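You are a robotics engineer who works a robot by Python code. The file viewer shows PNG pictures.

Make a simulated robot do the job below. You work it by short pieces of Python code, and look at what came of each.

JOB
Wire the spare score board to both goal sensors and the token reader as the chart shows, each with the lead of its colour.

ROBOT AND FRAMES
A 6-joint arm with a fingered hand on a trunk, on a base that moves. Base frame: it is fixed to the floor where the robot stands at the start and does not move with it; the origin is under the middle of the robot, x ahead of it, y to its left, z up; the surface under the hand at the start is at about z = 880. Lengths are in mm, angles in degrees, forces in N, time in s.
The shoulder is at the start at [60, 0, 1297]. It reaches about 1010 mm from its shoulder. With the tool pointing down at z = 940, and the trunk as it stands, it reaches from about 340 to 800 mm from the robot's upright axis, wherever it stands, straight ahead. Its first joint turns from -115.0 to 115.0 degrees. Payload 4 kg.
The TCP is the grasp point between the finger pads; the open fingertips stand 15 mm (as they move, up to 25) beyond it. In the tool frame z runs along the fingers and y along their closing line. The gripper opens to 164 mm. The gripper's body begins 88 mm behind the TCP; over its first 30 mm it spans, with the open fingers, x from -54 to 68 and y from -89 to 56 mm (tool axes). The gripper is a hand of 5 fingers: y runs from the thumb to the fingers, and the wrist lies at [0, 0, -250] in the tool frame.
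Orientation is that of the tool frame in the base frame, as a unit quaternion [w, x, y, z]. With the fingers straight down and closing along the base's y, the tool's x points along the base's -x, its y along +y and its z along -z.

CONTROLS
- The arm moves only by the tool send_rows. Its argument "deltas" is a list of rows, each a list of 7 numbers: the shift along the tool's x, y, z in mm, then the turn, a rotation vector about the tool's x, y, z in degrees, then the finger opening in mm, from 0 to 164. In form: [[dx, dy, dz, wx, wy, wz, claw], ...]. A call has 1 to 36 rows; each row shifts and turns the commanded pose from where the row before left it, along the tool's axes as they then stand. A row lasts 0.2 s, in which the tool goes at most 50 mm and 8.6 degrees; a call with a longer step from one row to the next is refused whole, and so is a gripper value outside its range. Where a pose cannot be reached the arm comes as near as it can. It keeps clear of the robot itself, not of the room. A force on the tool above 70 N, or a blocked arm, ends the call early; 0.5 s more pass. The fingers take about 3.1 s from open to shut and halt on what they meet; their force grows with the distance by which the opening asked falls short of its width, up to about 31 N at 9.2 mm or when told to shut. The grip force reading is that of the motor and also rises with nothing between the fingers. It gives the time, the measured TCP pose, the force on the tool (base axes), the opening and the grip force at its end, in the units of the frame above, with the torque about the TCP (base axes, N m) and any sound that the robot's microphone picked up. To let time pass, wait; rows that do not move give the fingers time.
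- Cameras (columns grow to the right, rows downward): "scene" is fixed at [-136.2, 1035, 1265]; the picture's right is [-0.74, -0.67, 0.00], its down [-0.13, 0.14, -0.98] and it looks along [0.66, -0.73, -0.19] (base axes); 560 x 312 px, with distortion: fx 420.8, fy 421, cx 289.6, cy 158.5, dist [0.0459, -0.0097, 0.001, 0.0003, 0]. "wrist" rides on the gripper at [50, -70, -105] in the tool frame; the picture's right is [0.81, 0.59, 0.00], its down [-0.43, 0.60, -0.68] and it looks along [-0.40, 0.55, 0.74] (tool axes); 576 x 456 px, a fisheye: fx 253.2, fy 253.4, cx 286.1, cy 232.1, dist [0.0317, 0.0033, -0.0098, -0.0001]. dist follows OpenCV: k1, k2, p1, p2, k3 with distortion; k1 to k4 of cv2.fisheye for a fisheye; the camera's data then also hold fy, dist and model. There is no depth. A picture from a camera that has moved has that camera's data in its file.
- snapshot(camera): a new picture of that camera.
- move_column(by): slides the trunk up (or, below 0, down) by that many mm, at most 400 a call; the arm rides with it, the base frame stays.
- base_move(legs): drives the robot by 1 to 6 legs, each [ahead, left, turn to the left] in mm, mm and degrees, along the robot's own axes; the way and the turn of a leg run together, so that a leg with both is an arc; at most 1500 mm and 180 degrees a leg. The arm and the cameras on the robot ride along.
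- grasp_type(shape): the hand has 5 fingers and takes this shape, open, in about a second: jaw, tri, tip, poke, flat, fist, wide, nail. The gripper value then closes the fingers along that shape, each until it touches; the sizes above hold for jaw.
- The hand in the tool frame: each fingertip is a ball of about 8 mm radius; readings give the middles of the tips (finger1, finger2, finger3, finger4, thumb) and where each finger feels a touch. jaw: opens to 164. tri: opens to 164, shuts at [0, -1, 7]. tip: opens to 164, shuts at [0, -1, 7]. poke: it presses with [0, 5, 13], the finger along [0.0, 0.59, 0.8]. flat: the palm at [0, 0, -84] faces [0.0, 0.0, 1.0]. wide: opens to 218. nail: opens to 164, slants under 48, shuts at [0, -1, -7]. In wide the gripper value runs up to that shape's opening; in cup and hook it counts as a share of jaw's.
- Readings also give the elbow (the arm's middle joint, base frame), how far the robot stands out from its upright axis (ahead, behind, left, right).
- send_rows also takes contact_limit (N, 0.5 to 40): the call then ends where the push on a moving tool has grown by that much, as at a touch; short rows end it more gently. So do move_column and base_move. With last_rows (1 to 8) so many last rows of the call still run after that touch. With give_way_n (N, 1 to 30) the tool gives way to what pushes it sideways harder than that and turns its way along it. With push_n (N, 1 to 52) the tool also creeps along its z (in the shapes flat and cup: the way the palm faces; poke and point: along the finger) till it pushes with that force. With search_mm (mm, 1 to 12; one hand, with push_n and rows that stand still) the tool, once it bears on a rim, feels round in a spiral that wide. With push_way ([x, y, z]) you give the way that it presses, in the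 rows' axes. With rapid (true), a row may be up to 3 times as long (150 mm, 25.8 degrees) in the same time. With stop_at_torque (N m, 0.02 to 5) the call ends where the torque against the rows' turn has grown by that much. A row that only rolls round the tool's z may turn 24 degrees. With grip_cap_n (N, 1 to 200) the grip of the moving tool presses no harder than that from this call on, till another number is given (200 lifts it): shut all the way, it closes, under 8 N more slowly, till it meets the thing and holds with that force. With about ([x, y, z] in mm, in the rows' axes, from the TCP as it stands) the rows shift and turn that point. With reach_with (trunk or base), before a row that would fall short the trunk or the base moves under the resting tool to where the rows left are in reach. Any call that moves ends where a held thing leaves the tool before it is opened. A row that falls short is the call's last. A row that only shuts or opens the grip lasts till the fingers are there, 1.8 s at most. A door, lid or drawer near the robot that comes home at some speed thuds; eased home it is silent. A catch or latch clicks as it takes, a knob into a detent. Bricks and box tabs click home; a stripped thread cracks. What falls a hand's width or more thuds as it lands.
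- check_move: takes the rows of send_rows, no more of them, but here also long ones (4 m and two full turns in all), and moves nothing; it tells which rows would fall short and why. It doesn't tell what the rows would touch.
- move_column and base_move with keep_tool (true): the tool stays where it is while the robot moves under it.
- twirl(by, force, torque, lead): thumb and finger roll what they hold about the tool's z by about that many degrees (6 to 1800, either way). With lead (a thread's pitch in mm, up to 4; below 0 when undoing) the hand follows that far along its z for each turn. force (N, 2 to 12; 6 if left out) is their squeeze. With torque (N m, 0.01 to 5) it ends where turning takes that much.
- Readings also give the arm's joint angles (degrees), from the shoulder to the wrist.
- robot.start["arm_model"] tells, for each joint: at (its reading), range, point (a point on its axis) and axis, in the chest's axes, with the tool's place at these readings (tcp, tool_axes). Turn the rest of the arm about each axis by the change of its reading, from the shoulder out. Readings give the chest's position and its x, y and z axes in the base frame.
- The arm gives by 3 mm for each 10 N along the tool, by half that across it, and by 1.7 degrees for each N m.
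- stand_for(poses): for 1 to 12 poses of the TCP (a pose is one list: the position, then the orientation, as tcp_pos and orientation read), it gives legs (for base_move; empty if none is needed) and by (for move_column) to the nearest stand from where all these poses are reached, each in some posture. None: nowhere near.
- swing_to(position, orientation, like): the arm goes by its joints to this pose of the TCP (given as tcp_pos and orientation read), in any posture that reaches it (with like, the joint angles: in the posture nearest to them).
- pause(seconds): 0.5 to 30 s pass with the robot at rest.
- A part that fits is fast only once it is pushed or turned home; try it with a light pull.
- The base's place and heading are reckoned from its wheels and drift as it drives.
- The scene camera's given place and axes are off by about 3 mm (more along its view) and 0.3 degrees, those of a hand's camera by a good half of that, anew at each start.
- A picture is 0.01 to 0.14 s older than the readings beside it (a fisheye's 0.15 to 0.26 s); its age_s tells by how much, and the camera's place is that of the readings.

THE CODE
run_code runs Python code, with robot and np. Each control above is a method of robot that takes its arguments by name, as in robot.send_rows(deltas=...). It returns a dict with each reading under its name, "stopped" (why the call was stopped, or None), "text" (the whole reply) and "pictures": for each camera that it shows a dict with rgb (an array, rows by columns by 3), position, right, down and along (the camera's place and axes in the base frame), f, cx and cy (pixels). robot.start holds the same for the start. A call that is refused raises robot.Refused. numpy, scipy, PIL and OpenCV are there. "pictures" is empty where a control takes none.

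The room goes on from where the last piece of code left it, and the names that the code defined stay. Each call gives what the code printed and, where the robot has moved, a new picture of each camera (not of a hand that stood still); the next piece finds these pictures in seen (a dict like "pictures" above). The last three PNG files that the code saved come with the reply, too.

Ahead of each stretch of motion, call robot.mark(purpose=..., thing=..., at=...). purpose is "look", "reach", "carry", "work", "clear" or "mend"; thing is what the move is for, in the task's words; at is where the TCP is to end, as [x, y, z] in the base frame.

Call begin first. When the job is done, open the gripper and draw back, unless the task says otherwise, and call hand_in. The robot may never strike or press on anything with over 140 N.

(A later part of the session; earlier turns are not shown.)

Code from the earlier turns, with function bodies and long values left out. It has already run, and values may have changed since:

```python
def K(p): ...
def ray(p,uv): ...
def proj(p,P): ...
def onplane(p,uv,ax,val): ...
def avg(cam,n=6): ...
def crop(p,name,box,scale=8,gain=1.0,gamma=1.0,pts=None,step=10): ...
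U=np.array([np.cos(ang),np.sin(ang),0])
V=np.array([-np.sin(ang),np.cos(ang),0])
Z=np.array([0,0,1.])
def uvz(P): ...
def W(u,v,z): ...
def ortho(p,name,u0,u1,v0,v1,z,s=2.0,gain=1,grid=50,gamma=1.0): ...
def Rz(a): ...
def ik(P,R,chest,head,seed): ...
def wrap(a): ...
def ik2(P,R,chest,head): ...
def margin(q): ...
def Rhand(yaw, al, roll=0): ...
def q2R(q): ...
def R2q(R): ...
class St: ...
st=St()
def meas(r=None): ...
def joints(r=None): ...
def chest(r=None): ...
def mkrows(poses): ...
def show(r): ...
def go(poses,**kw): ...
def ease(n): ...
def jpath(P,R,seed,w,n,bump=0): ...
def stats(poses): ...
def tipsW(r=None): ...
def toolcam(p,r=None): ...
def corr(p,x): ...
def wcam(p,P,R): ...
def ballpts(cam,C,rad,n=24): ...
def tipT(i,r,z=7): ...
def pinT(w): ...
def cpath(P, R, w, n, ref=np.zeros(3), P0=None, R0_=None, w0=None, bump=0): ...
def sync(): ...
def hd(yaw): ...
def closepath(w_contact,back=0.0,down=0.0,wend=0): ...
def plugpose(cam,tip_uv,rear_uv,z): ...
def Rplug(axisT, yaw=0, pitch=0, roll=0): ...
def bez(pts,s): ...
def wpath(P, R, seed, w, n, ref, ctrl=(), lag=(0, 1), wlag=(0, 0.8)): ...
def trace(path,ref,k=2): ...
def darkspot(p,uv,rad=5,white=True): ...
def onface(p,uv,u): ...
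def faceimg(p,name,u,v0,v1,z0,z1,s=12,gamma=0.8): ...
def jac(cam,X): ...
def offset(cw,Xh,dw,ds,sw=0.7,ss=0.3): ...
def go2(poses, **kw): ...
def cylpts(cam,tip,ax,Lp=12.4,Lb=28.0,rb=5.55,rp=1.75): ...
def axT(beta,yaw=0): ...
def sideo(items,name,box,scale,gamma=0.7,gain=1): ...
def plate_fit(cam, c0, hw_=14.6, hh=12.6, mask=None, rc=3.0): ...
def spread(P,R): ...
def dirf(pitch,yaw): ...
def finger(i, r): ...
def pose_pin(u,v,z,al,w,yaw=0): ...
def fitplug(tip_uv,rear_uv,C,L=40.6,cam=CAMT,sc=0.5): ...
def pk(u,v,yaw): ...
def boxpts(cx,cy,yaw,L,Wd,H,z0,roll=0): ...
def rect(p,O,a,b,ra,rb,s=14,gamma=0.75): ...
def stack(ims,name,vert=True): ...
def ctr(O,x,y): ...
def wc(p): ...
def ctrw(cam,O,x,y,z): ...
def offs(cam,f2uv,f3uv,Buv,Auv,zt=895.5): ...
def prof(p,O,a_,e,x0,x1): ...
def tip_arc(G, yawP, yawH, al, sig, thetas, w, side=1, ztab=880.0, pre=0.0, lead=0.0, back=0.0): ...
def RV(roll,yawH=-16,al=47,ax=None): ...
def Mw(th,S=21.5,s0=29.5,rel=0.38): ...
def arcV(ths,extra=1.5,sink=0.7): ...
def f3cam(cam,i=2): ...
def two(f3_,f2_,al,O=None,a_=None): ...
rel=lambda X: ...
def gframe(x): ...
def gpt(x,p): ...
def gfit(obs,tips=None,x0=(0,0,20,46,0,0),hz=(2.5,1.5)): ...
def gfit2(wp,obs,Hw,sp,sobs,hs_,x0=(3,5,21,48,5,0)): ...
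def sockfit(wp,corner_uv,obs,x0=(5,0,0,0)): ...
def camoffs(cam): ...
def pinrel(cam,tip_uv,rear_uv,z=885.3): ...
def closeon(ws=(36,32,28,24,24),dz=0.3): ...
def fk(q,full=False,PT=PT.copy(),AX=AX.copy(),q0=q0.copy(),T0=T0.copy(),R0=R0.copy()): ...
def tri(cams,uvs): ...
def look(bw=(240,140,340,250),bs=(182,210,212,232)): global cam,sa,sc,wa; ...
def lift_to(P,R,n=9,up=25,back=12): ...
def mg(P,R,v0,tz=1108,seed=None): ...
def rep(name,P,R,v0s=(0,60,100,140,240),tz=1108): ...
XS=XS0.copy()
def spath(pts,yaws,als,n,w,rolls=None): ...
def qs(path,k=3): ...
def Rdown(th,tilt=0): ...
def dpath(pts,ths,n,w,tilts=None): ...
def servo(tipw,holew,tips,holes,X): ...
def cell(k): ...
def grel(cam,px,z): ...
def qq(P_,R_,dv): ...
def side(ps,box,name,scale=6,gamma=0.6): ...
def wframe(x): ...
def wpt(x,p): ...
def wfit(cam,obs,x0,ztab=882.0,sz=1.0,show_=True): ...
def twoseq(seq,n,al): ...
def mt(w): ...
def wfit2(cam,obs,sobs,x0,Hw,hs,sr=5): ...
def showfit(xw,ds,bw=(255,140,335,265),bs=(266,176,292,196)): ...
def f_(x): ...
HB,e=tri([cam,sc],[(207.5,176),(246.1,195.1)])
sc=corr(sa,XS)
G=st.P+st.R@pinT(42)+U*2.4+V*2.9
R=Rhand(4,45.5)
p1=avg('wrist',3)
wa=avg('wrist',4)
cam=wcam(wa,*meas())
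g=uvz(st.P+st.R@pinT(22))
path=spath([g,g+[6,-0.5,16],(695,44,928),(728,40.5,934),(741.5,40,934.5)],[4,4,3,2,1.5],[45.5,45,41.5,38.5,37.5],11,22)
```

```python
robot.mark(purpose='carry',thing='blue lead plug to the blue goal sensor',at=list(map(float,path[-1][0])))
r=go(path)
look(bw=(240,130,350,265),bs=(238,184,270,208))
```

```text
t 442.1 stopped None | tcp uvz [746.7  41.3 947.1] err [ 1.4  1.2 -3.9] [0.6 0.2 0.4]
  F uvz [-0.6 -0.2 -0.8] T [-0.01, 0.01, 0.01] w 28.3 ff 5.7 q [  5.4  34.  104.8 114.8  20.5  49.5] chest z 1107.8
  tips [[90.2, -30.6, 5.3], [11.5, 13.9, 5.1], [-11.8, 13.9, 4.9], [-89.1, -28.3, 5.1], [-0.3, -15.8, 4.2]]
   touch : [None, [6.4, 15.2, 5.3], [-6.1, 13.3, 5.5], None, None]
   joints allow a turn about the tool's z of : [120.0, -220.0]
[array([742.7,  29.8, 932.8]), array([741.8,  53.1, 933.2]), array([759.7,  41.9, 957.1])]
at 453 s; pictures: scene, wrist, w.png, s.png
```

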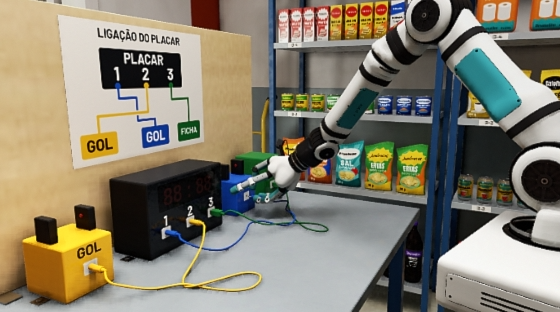

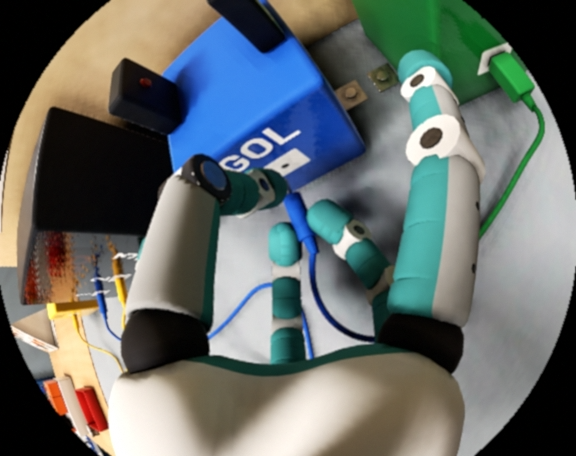

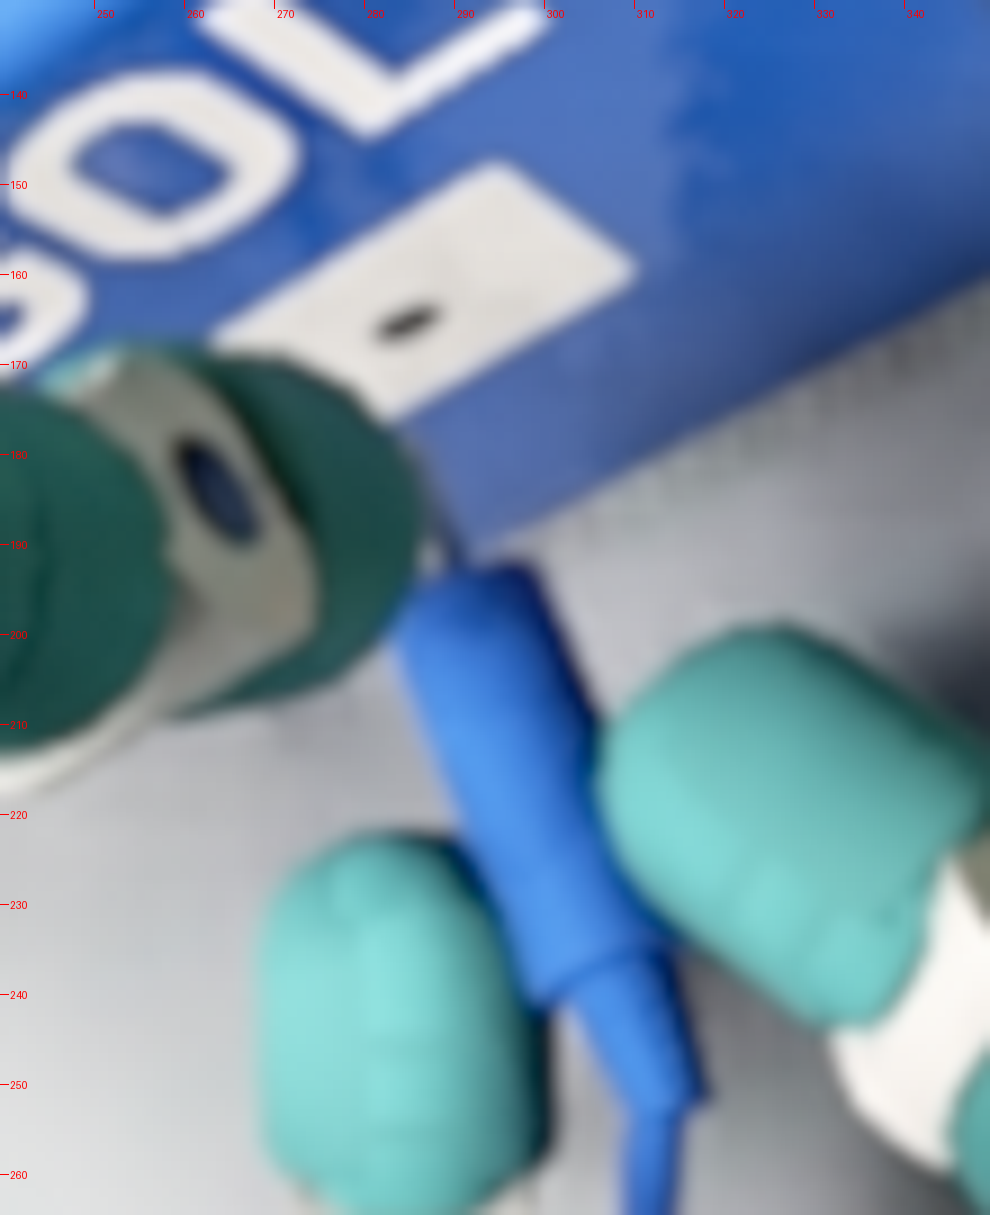

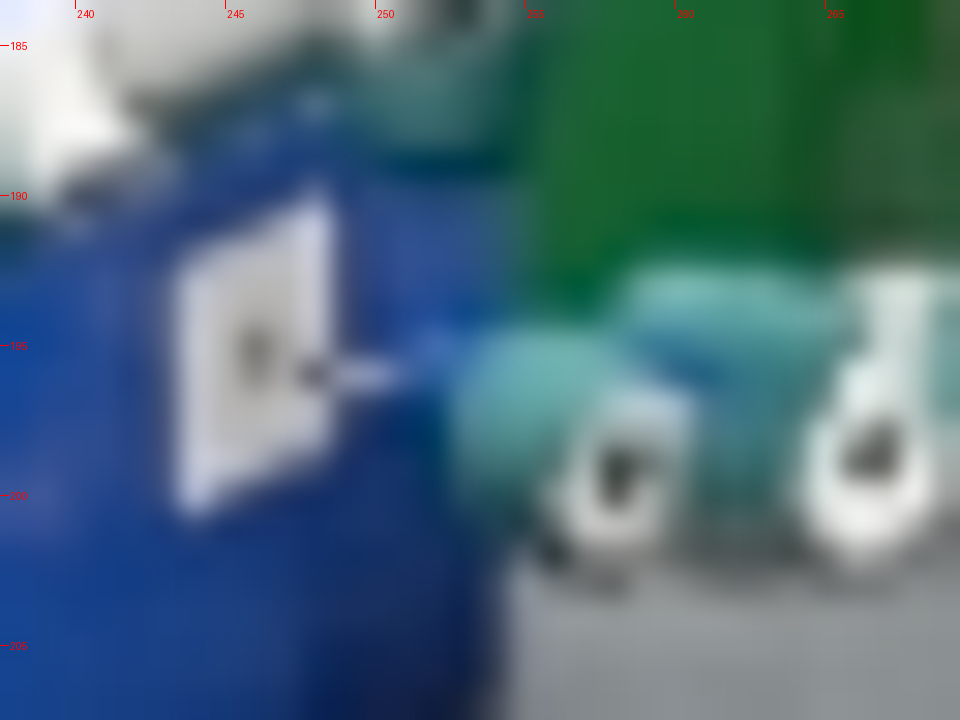

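```python
d=servo((283.4,179),(284.8,165.5),(247.2,195.9),(246.1,195.2),HB)
H,e=tri([cam,sc],[(284.8,165.5),(246.1,195.2)]); print('hole',uvz(H).round(1),e)
T_,e=tri([cam,sc],[(283.4,179),(247.2,195.9)]); print('tip',uvz(T_).round(1),e)
Pm,Rm=meas(); M=Pm+Rm@np.array([0,14.3,5.3]); print('pinch',uvz(M).round(1))
for z in (928,930,932,934): print(z,uvz(onplane(cam,[(307,238)],2,z)[0]).round(1), proj(sc,onplane(cam,[(307,238)],2,z)[0]).round(1))
print(np.degrees(np.arcsin(-Rm[2,2])))
```

```text
delta [ 7.7 -4.6  0.6] res [ 0.07  0.05 -0.31 -0.21]
[[-0.5  -1.26 -0.76]
 [-1.27  0.76 -0.43]
 [-0.3  -0.19 -0.01]
 [-0.04  0.09 -0.34]]
hole [785.3  38.7 927.8] [array([0.5, 0.4]), array([-0.1, -0.1])]
tip [778.   43.4 927.5] [array([-0.2, -0.1]), array([0., 0.])]
pinch [742.2  41.3 932.5]
928 [736.2  42.5 928. ] [[260.  197.6]]
930 [735.8  41.7 930. ] [[260.3 196.8]]
932 [735.4  40.9 932. ] [[260.5 196.1]]
934 [735.   40.1 934. ] [[260.8 195.4]]
37.5052849437717
at 453 s; pictures: none, as the robot has not moved
```

```python
tT=Rm.T@(T_-Pm); print(tT.round(1))
X=st.P+st.R@tT+W(5.2,-4.3,0.5); R=Rhand(-0.8,34)
robot.mark(purpose='work',thing='blue lead plug into the blue goal sensor',at=list(map(float,X+U*7-R@tT)))
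r=go(cpath(X-R@tT,R,22,3,ref=tT))
wa=avg('wrist',4); cam=wcam(wa,*meas()); sa=avg('scene',8); sc=corr(sa,XS)
crop(wa,'w.png',(260,150,330,260),scale=11,gamma=0.6,step=5); crop(sa,'s.png',(240,187,264,203),scale=45,gamma=0.7,step=2)
Pm,Rm=meas(); print(uvz(Pm+Rm@tT).round(1))
```

```text
[-0.8 -3.6 36.8]
t 454.3 stopped None | tcp uvz [749.9  38.  947.5] err [ 0.5  1.  -2. ] [0.5 0.1 0. ]
  F uvz [ 0.1 -0.9 -0.6] T [0.01, 0.02, -0.01] w 28.3 ff 5.7 q [  5.   34.7 106.1 130.5  22.5  36. ] chest z 1107.8
  tips [[90.2, -30.6, 5.3], [11.5, 13.9, 5.1], [-11.9, 13.1, 5.2], [-89.1, -28.3, 5.1], [-0.3, -15.8, 4.2]]
   touch : [None, [5.9, 14.7, 4.9], [-6.2, 14.0, 5.5], None, None]
   joints allow a turn about the tool's z of : [140.0, -210.0]
[782.4  38.6 929.9]
at 461 s; pictures: scene, wrist, w.png, s.png
```

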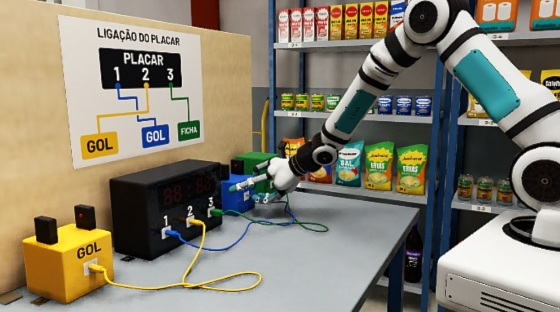

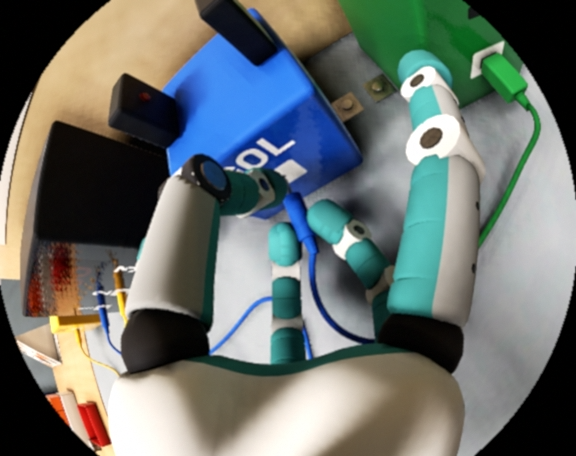

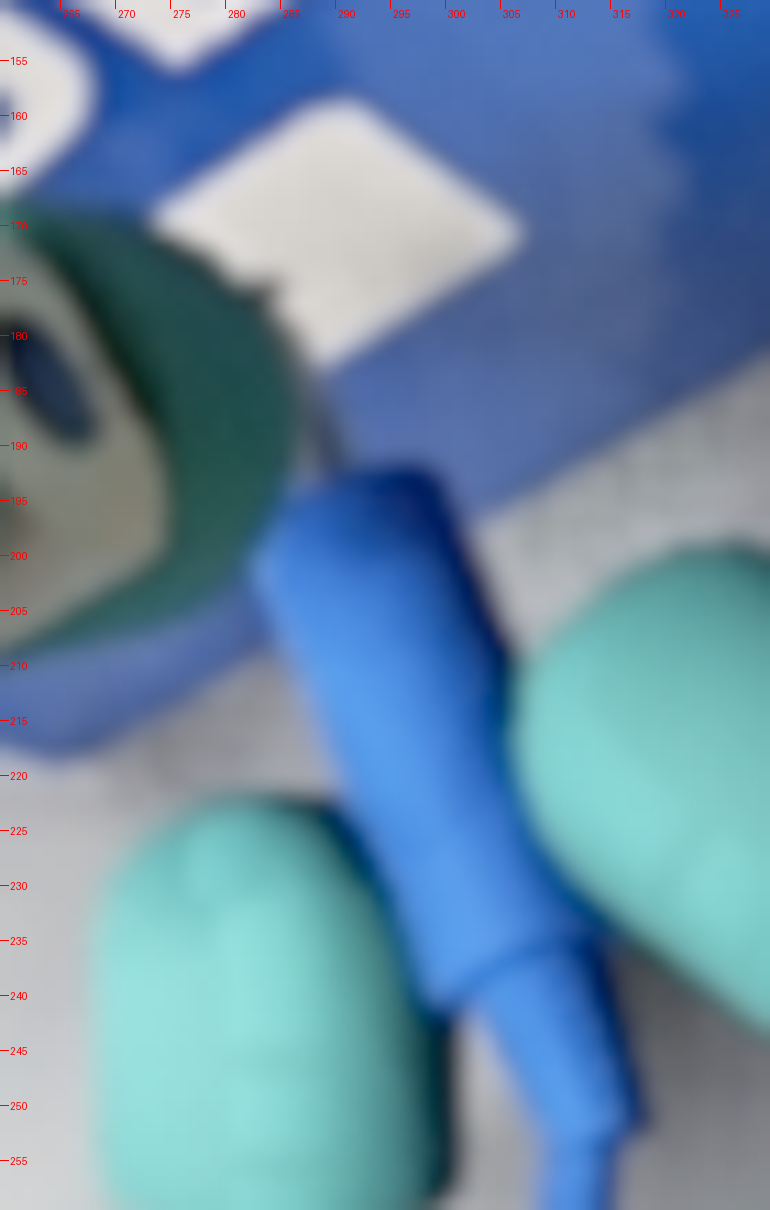

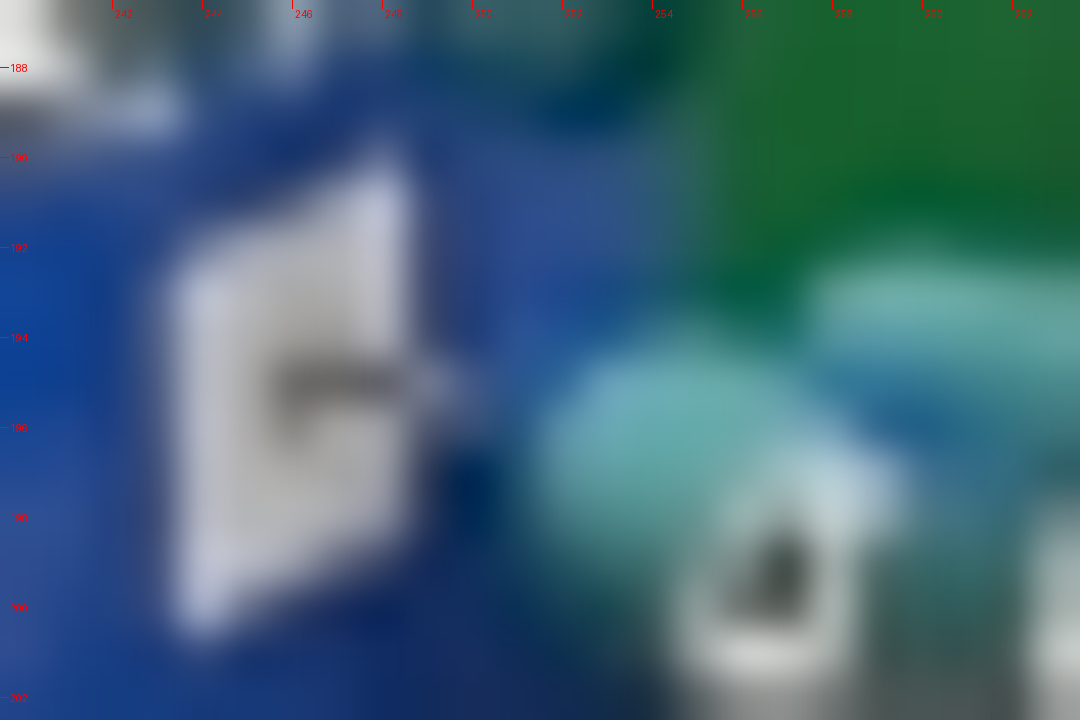

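```python
r=go2([(st.P+W(du,dv,dz),st.R,22) for du,dv,dz in [(0.6,0.9,-1.4),(2.2,0.9,-1.5),(4,0.9,-1.5),(5.7,0.9,-1.5),(7.3,0.9,-1.5),(8.8,0.9,-1.5)]],contact_limit=3)
wa=avg('wrist',4); cam=wcam(wa,*meas()); sa=avg('scene',8); sc=corr(sa,XS)
crop(wa,'w.png',(260,150,330,260),scale=11,gamma=0.6,step=5); crop(sa,'s.png',(240,187,264,203),scale=45,gamma=0.7,step=2)
Pm,Rm=meas(); print(uvz(Pm+Rm@tT).round(1),[uvz(t).round(1) for t in tipsW()])
```

```text
t 464.4 stopped None | tcp uvz [757.   37.6 943.2] err [-1.1 -0.4 -4.8] [ 0.4  0.1 -0. ]
  F uvz [-2.1  0.8 -0.8] T [0.02, 0.03, 0.03] w 28.3 ff 5.9 q [  4.6  35.9 104.4 130.2  22.   36.6] chest z 1107.8
  tips [[90.2, -30.6, 5.3], [11.5, 13.9, 5.1], [-12.5, 14.8, 5.5], [-89.1, -28.3, 5.1], [-0.3, -15.8, 4.2]]
   touch : [None, [6.0, 15.1, 4.9], [-5.8, 14.2, 5.5], None, None]
   joints allow a turn about the tool's z of : [130.0, -210.0]
[789.5  38.1 925.6] [array([777.2, -53.1, 964.9]), array([753.3,  26.2, 928.7]), array([753.5,  50.2, 928. ]), array([778.3, 126.2, 964.5]), array([769.3,  37.6, 953.9])]
at 471 s; pictures: scene, wrist, w.png, s.png
```

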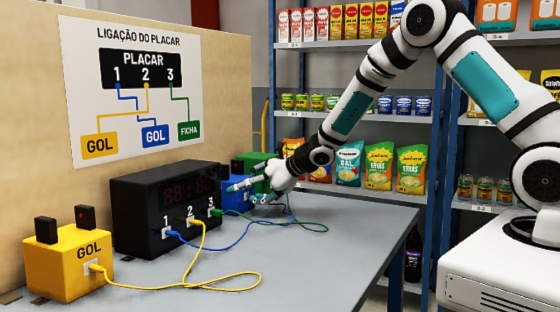

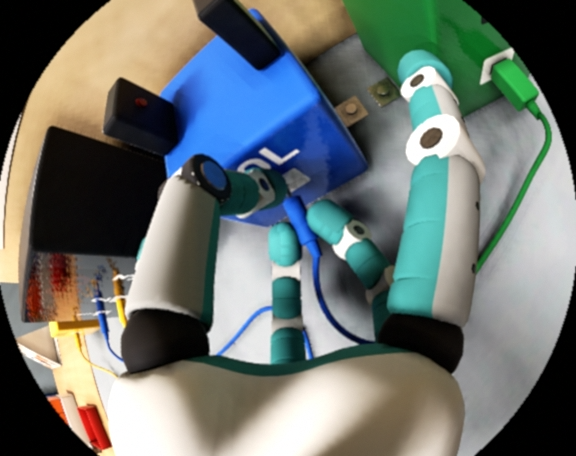

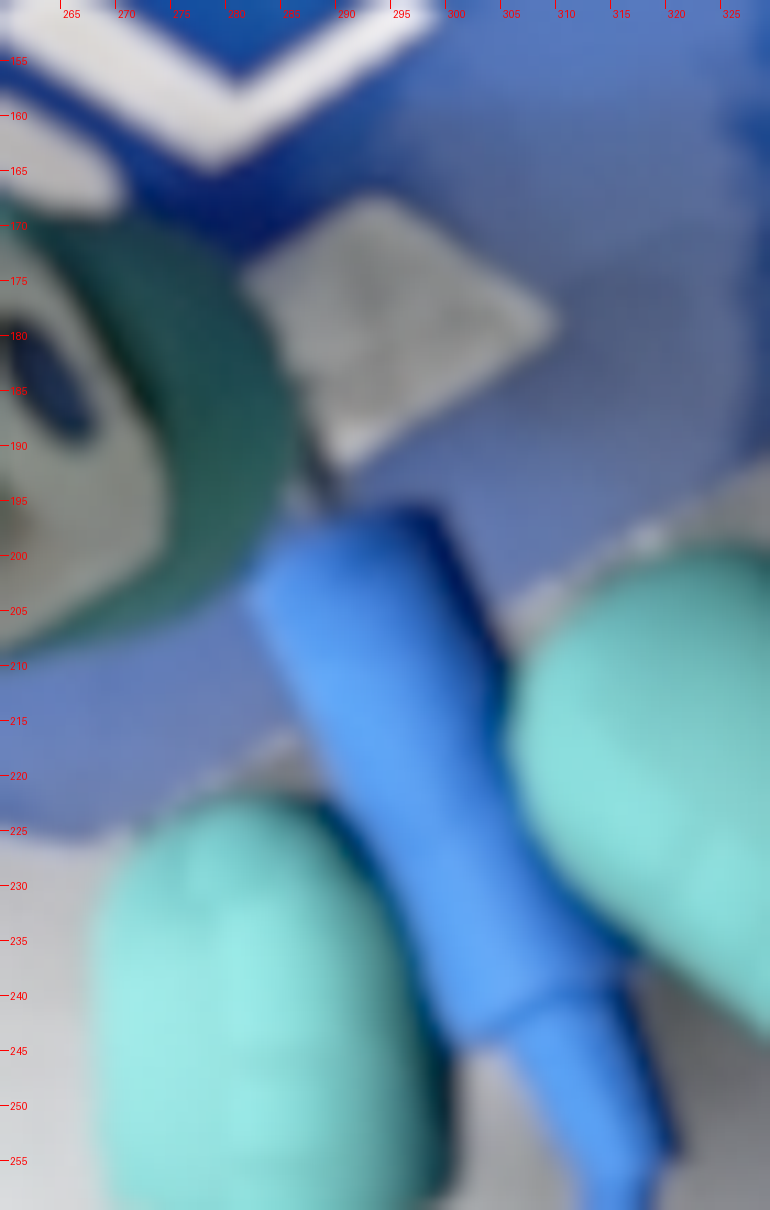

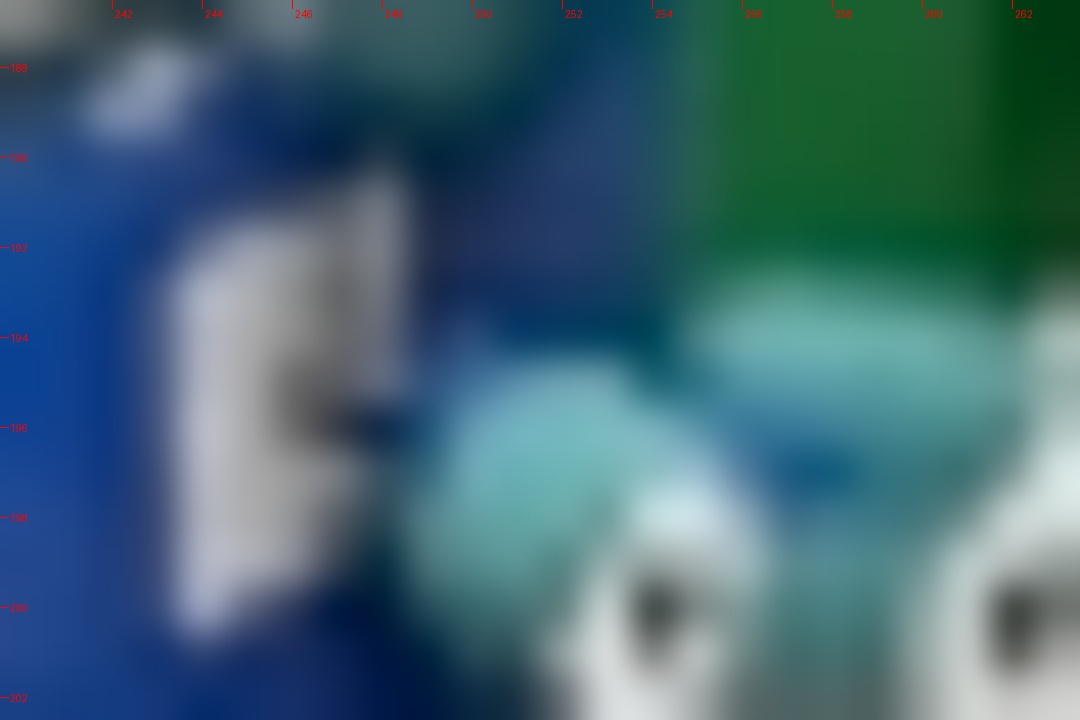

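```python
H,e=tri([cam,sc],[(284,185),(246.05,195.25)]); print('hole',uvz(H).round(1),e)
for z in (924,926,928,930):
    Fr=onplane(cam,[(290.7,199.8)],2,927.8+(z-927.8)*0.3)[0]; Rr=onplane(cam,[(309.5,242)],2,z)[0]; Sr=onplane(cam,[(316.5,255.5)],2,z+(z-927.8)*0.3)[0]
    print(z,'front',uvz(Fr).round(1),'rear',uvz(Rr).round(1),'relief end',uvz(Sr).round(1),proj(sc,Rr).round(1))
print(uvz(camoffs(cam)))
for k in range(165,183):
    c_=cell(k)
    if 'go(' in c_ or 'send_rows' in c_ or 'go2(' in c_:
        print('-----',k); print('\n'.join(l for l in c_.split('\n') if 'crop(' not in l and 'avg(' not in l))
```

```text
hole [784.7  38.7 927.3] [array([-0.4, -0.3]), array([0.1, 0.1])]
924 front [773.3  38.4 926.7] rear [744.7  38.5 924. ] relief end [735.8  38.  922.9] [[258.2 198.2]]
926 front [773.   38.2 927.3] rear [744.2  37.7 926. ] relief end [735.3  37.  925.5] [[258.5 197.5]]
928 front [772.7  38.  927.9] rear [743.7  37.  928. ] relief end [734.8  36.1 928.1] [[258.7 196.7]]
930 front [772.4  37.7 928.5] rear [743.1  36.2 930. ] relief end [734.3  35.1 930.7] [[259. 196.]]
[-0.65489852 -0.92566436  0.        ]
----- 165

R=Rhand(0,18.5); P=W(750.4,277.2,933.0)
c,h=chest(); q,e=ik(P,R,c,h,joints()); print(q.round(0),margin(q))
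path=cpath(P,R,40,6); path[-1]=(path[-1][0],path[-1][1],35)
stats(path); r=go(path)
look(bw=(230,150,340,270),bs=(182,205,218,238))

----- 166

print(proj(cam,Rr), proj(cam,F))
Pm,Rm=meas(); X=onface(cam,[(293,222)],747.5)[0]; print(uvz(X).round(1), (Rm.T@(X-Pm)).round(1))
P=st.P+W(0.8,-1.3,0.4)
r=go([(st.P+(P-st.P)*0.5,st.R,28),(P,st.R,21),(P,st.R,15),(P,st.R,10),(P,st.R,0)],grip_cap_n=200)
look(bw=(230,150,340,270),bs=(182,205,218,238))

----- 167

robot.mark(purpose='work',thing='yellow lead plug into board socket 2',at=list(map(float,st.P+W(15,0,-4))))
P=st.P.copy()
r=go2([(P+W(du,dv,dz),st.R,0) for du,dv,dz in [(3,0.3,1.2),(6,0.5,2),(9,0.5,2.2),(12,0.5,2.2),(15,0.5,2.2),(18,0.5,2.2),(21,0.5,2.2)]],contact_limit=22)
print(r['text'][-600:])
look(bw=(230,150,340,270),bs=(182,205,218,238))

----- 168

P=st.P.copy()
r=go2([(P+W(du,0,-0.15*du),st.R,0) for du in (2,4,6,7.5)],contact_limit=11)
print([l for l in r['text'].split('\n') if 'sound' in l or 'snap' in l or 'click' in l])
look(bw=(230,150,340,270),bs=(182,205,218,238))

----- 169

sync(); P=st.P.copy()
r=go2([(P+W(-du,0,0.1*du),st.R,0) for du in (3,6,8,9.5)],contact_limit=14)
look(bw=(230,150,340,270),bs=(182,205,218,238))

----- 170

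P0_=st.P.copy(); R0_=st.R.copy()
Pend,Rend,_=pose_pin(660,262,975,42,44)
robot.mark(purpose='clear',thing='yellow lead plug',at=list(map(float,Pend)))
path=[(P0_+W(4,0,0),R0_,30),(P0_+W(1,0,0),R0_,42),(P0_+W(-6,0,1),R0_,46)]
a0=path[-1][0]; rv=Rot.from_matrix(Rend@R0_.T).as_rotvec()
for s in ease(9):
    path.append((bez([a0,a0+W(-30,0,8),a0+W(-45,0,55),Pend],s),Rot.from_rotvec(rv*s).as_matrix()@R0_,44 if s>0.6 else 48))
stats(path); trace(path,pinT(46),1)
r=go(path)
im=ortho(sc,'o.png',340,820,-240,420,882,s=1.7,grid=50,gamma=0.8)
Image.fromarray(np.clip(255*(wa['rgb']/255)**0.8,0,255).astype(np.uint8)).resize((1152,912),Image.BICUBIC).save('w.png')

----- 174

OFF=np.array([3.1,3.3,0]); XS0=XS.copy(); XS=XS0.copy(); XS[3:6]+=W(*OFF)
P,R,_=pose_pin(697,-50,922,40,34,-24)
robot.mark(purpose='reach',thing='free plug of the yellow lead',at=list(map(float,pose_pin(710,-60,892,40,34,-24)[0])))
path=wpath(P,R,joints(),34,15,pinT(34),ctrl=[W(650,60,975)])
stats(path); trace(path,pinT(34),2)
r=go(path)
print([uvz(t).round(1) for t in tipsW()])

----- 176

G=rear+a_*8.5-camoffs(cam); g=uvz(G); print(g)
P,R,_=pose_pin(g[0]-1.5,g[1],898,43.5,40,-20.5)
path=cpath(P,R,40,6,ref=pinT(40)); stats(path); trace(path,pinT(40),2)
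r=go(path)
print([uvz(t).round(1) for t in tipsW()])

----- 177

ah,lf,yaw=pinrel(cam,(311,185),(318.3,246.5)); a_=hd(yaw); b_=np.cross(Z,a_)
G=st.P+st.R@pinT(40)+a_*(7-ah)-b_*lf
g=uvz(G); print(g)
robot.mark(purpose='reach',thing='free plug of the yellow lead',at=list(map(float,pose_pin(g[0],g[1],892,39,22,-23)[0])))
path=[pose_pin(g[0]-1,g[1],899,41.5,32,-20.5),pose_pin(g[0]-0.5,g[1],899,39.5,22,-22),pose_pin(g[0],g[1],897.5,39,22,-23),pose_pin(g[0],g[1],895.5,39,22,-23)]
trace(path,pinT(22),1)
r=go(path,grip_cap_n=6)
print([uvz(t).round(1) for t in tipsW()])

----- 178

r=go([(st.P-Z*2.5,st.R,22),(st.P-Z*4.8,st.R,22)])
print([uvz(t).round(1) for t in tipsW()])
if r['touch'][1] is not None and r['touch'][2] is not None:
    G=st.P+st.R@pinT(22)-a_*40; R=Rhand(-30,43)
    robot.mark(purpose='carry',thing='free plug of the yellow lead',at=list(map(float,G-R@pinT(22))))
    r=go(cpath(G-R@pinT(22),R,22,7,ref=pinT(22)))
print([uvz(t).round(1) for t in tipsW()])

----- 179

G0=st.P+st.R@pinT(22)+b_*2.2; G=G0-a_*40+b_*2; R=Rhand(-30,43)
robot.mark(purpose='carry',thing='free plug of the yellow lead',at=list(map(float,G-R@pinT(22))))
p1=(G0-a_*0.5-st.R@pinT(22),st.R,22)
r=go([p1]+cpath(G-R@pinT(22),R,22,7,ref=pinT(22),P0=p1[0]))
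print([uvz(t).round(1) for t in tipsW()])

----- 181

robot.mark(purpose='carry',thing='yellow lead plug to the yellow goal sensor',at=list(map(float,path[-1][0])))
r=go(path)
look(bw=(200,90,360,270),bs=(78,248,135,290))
at 471 s; pictures: none, as the robot has not moved
```

```python
r=go2([(st.P+W(du,dv,dz),st.R,22) for du,dv,dz in [(0.2,0.3,0.8),(1.2,0.6,1.5),(2.6,0.7,1.7),(4,0.7,1.7),(5.4,0.7,1.7)]],contact_limit=4.5,grip_cap_n=10)
wa=avg('wrist',3); cam=wcam(wa,*meas()); sa=avg('scene',6); sc=corr(sa,XS)
crop(wa,'w.png',(260,155,330,265),scale=11,gamma=0.6,step=5); crop(sa,'s.png',(240,187,264,203),scale=45,gamma=0.7,step=2)
Pm,Rm=meas(); print([uvz(t).round(1) for t in tipsW()])
```

```text
t 474.5 stopped stopped in row 5: the force on the tool changed by as much as was asked; the commanded pose now lies on the row's line, as far along as the tool got | tcp uvz [761.8  41.5 944.6] err [-1.8  2.9 -5.1] [0.6 0.3 0.5]
  F uvz [-3.2  5.8 -0.2] T [0.0, 0.08, 0.33] w 22.8 ff 0.0 q [  4.4  36.1 103.8 128.6  21.9  38.1] chest z 1108.2
  tips [[97.6, -33.2, 0.8], [12.9, 16.8, 8.3], [-10.6, 15.8, 6.6], [-111.1, -35.7, -8.5], [0.1, -16.1, 5.2]]
   touch : [[107.7, -30.8, 3.5], [7.1, 17.9, 10.2], None, None, [2.4, -17.9, 14.8]]
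   joints allow a turn about the tool's z of : [130.0, -210.0]
   stopped in row 5 : the force on the tool changed by as much as was asked; the commanded pose now lies on the row's line, as far along as the tool got
[array([780.6, -56.4, 970.6]), array([759.1,  28.8, 925.9]), array([758.4,  52.3, 927.9]), array([775.3, 152.2, 980.1]), array([775.1,  41.3, 955. ])]
at 475 s; pictures: scene, wrist, w.png, s.png
```

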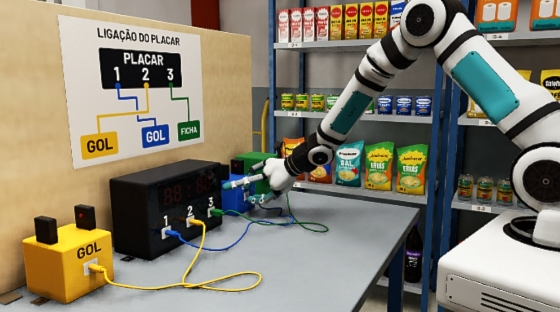

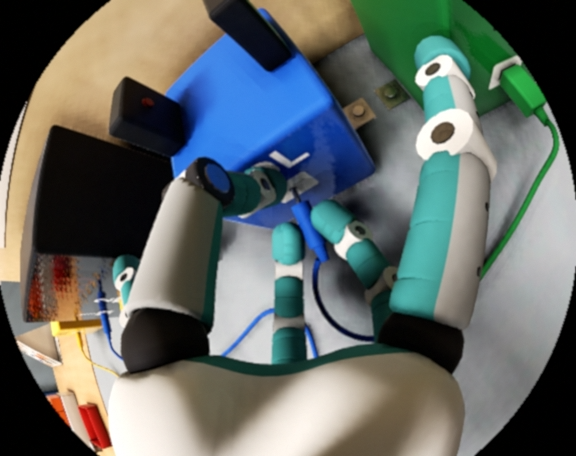

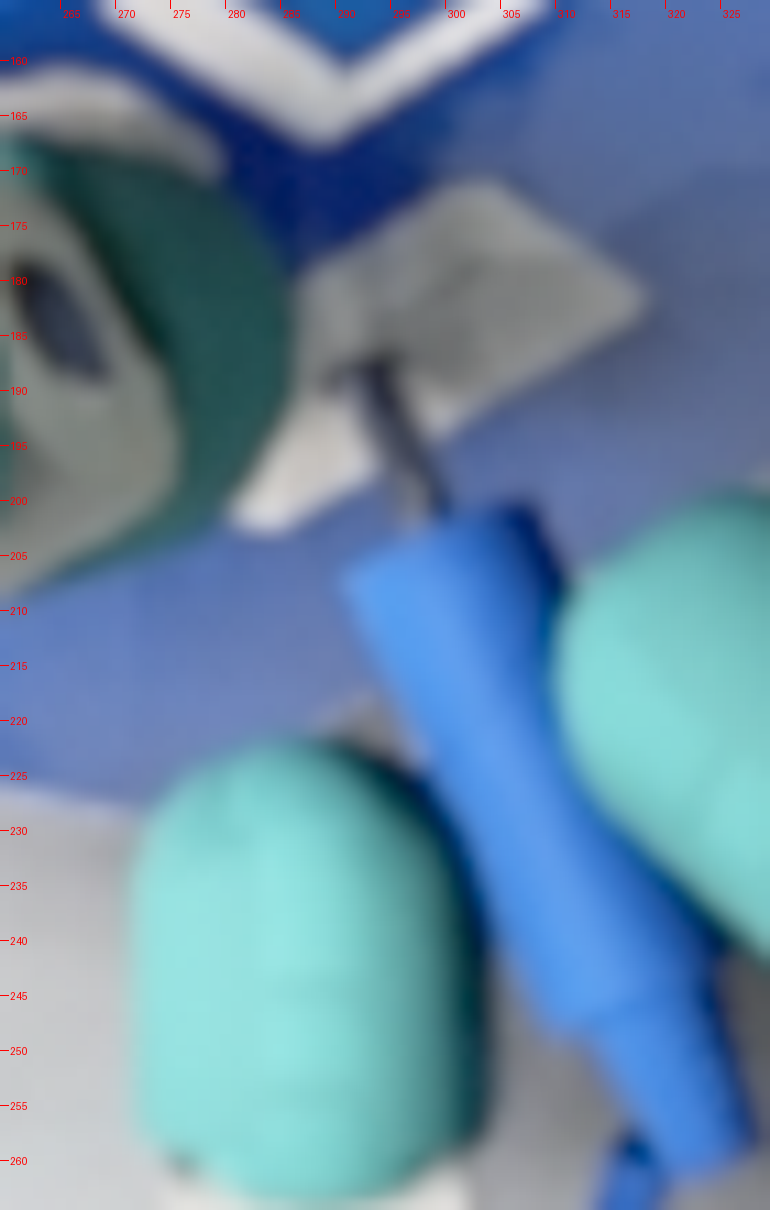

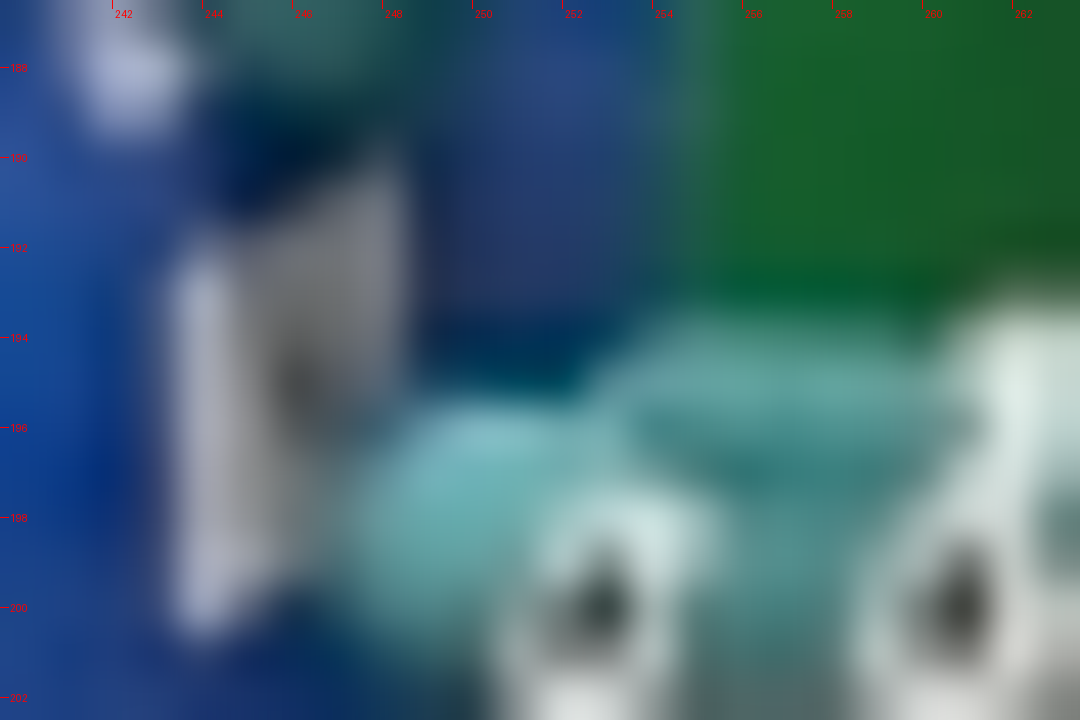

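```python
wa=avg('wrist',8); cam=wcam(wa,*meas()); sa=avg('scene',20); sc=corr(sa,XS)
H,e=tri([cam,sc],[(291.7,188.5),(246.05,195.25)]); print('hole',uvz(H).round(1),e)
for z in (914,917,920,923,926):
    Fr=onplane(cam,[(298.2,204)],2,H[2]+(z-H[2])*0.3)[0]; Rr=onplane(cam,[(316.5,246)],2,z)[0]; Sr=onplane(cam,[(324,260.5)],2,z+(z-H[2])*0.25)[0]
    print(z,'front',uvz(Fr).round(1),'rear',uvz(Rr).round(1),'len',np.linalg.norm(Fr-Rr).round(1),'relief end',uvz(Sr).round(1),proj(sc,Rr).round(1),proj(sc,Sr).round(1))
print(uvz(camoffs(cam)))
crop(wa,'w.png',(260,165,350,300),scale=9,gamma=0.6,step=5); crop(sa,'s.png',(238,184,274,214),scale=32,gamma=0.7,step=2)
print(robot.snapshot(camera='wrist')['text'])
```

```text
hole [784.6  39.3 927.6] [array([-0., -0.]), array([0., 0.])]
914 front [775.   40.7 923.5] rear [748.1  43.3 914. ] len 28.7 relief end [738.2  43.5 910.6] [[256.3 201.9]] [[259.3 203.5]]
917 front [774.6  40.4 924.4] rear [747.4  42.3 917. ] len 28.3 relief end [737.6  42.2 914.3] [[256.7 200.8]] [[259.7 202.1]]
920 front [774.2  40.  925.3] rear [746.7  41.2 920. ] len 28.1 relief end [737.   40.8 918.1] [[257.1 199.7]] [[260.1 200.8]]
923 front [773.8  39.7 926.2] rear [746.   40.1 923. ] len 28.0 relief end [736.4  39.5 921.8] [[257.5 198.6]] [[260.5 199.4]]
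926 front [773.4  39.4 927.1] rear [745.3  39.  926. ] len 28.2 relief end [735.8  38.2 925.6] [[257.9 197.5]] [[260.9 198. ]]
[-0.64895352 -0.92678416  0.        ]
taken
at 475 s; pictures: w.png, s.png
```

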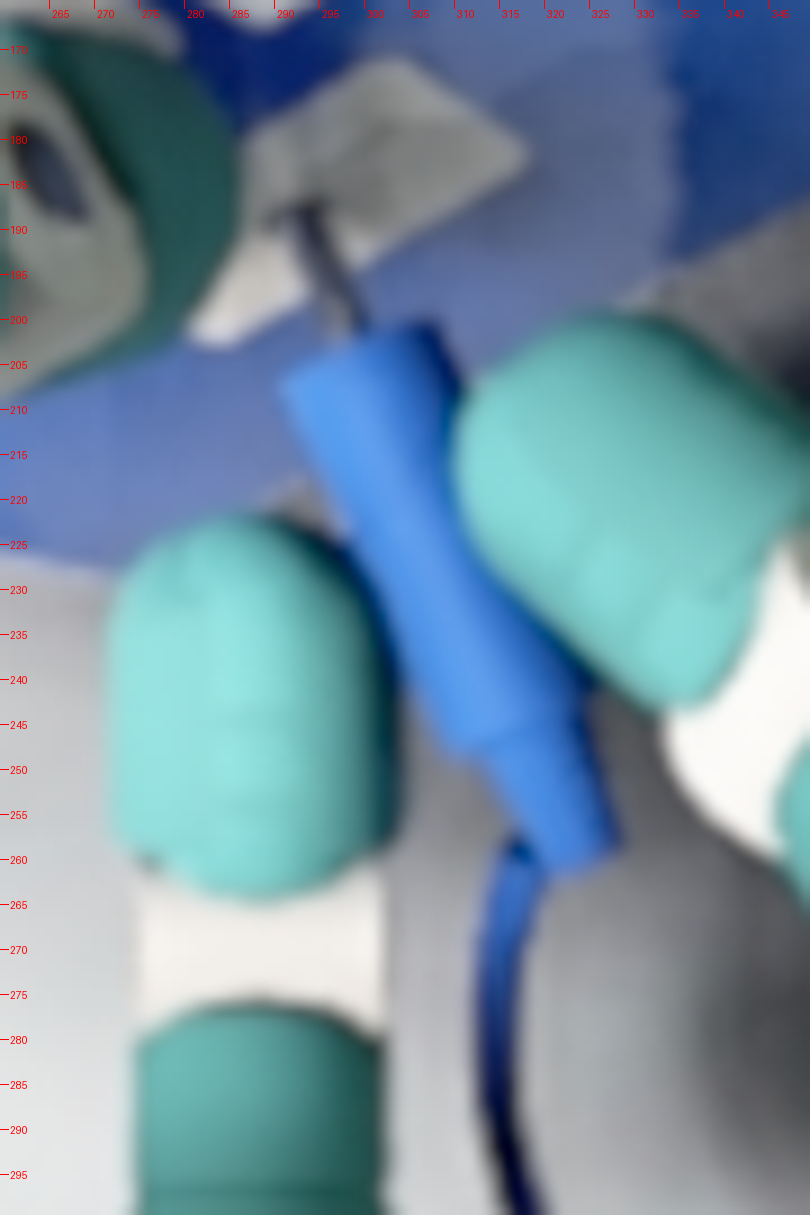

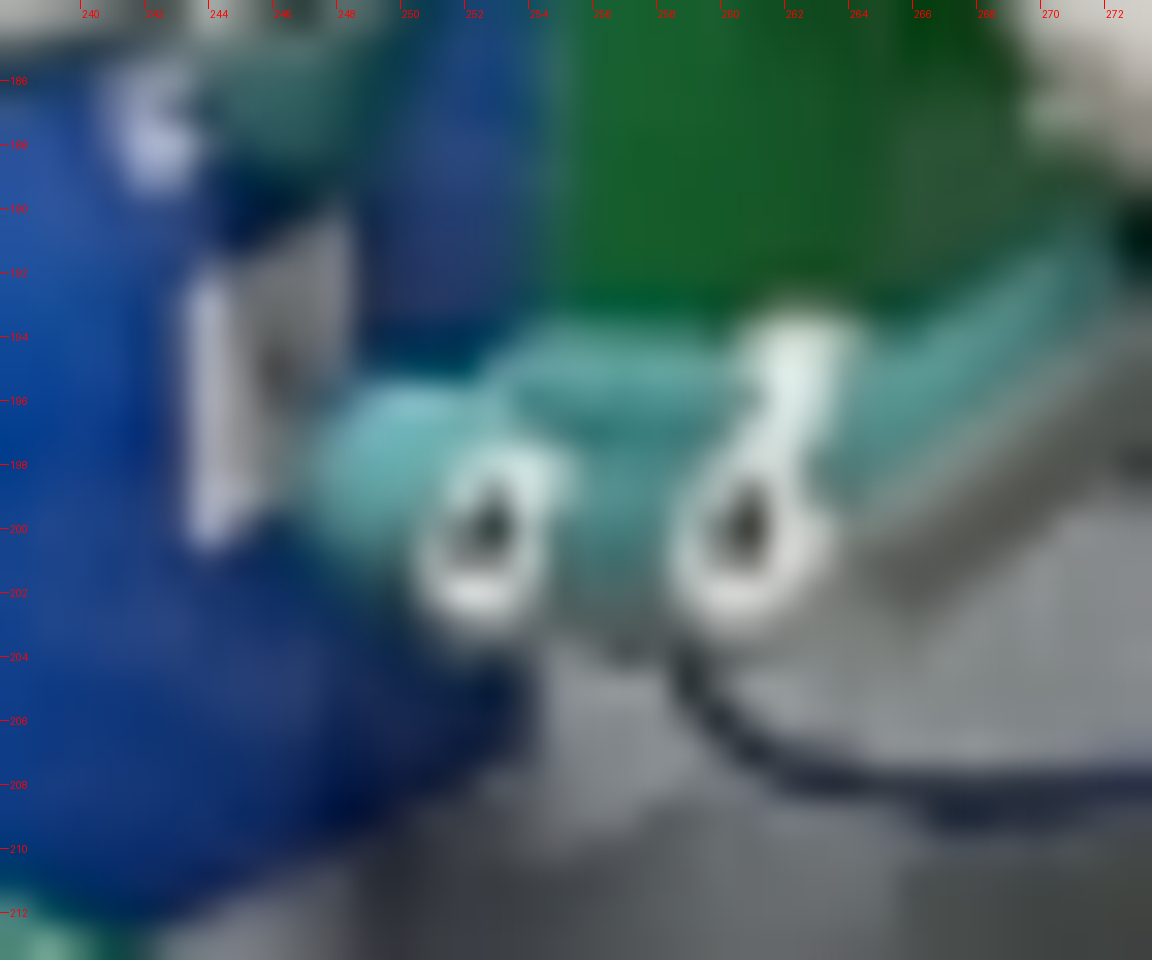

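```python
pv=uvz(st.P+st.R@pinT(22)); print(pv.round(1), uvz(tipsW()[1:3].mean(0)).round(1))
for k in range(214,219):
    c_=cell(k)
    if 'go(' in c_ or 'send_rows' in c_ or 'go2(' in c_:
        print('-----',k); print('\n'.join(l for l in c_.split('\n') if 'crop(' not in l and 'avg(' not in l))
path=[pose_pin(pv[0]-0.7,pv[1]+1.0,pv[2]+2.0,30,22,-0.5),pose_pin(pv[0]-2,pv[1]+2.5,pv[2]+3,25,28,0),pose_pin(755,42,933,21,38,0),pose_pin(751.5,43,929,18.5,45,0),
      pose_pin(746.5,43.3,922,16.5,46,0),pose_pin(742.5,43.5,915,15,45,0),pose_pin(741.2,43.5,911.5,14.5,42,0)]
stats(path); qs(path,2); trace(path,pinT(42),1)
print([uvz(p+r_@np.array([0,-(w_/2+8),6])).round(1) for p,r_,w_ in path])
```

```text
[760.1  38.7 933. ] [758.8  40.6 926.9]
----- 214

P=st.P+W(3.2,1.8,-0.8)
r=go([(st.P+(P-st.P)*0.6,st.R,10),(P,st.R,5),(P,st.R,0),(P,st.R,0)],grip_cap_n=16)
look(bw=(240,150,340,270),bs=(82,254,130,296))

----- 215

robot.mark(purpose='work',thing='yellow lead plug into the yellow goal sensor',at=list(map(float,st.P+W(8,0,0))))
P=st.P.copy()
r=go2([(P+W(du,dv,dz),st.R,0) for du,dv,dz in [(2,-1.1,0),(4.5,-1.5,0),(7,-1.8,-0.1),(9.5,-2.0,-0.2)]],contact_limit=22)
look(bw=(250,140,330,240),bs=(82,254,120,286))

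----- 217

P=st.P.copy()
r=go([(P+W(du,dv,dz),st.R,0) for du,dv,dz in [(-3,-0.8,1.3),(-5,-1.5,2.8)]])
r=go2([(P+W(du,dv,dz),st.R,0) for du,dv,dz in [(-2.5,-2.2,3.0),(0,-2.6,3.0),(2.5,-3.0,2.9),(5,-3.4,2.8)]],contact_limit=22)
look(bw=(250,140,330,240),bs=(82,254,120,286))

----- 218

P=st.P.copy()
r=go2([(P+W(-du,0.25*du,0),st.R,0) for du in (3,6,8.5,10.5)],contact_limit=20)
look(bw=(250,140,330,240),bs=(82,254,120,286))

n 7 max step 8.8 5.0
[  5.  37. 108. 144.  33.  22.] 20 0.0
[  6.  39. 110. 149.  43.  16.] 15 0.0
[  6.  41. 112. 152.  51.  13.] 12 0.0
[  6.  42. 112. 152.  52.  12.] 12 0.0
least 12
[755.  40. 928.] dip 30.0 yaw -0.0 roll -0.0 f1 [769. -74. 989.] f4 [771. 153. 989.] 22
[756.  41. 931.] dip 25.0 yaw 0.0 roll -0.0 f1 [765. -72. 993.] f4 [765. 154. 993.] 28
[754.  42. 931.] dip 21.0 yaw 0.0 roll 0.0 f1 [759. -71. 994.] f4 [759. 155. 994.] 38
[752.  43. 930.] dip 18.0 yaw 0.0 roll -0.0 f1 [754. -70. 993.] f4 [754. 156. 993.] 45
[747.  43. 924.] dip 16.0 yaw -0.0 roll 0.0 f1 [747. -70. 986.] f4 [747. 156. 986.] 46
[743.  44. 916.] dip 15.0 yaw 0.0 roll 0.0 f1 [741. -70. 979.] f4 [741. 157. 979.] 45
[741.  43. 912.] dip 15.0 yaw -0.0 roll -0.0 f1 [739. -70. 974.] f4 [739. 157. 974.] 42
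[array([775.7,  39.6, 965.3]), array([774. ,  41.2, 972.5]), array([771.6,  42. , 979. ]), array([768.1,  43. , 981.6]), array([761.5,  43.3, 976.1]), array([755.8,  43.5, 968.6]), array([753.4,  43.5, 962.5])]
at 475 s; pictures: none, as the robot has not moved
```

```python
robot.mark(purpose='mend',thing='blue lead plug, firm grip behind its shoulder',at=list(map(float,path[-1][0])))
r=go(path,grip_cap_n=200)
wa=avg('wrist',6); cam=wcam(wa,*meas()); sa=avg('scene',12); sc=corr(sa,XS)
print([uvz(t).round(1) for t in tipsW()])
crop(wa,'w.png',(250,140,360,290),scale=8,gamma=0.6,step=5); crop(sa,'s.png',(238,184,278,214),scale=30,gamma=0.7,step=2)
```

```text
t 476.5 stopped None | tcp uvz [740.6  42.3 932.8] err [ 0.3 -1.2 -3.2] [ 0.6 -0.1  0.3]
  F uvz [-0.4  0.3  0.7] T [0.0, 0.06, 0.02] w 43.3 ff 0.0 q [  6.8  42.2 112.1 151.3  52.6  13. ] chest z 1108.3
  tips [[113.2, -37.0, -11.6], [17.1, 23.9, 6.3], [-16.8, 22.6, 6.1], [-112.3, -36.9, -11.2], [-0.4, -29.4, 6.0]]
   joints allow a turn about the tool's z of : [160.0, -180.0]
[array([739.1, -71.3, 970.4]), array([740.9,  25.5, 907.9]), array([740.8,  59.4, 909.6]), array([738.2, 154.2, 972.4]), array([753.6,  42.5, 959.8])]
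at 477 s; pictures: scene, wrist, w.png, s.png
```

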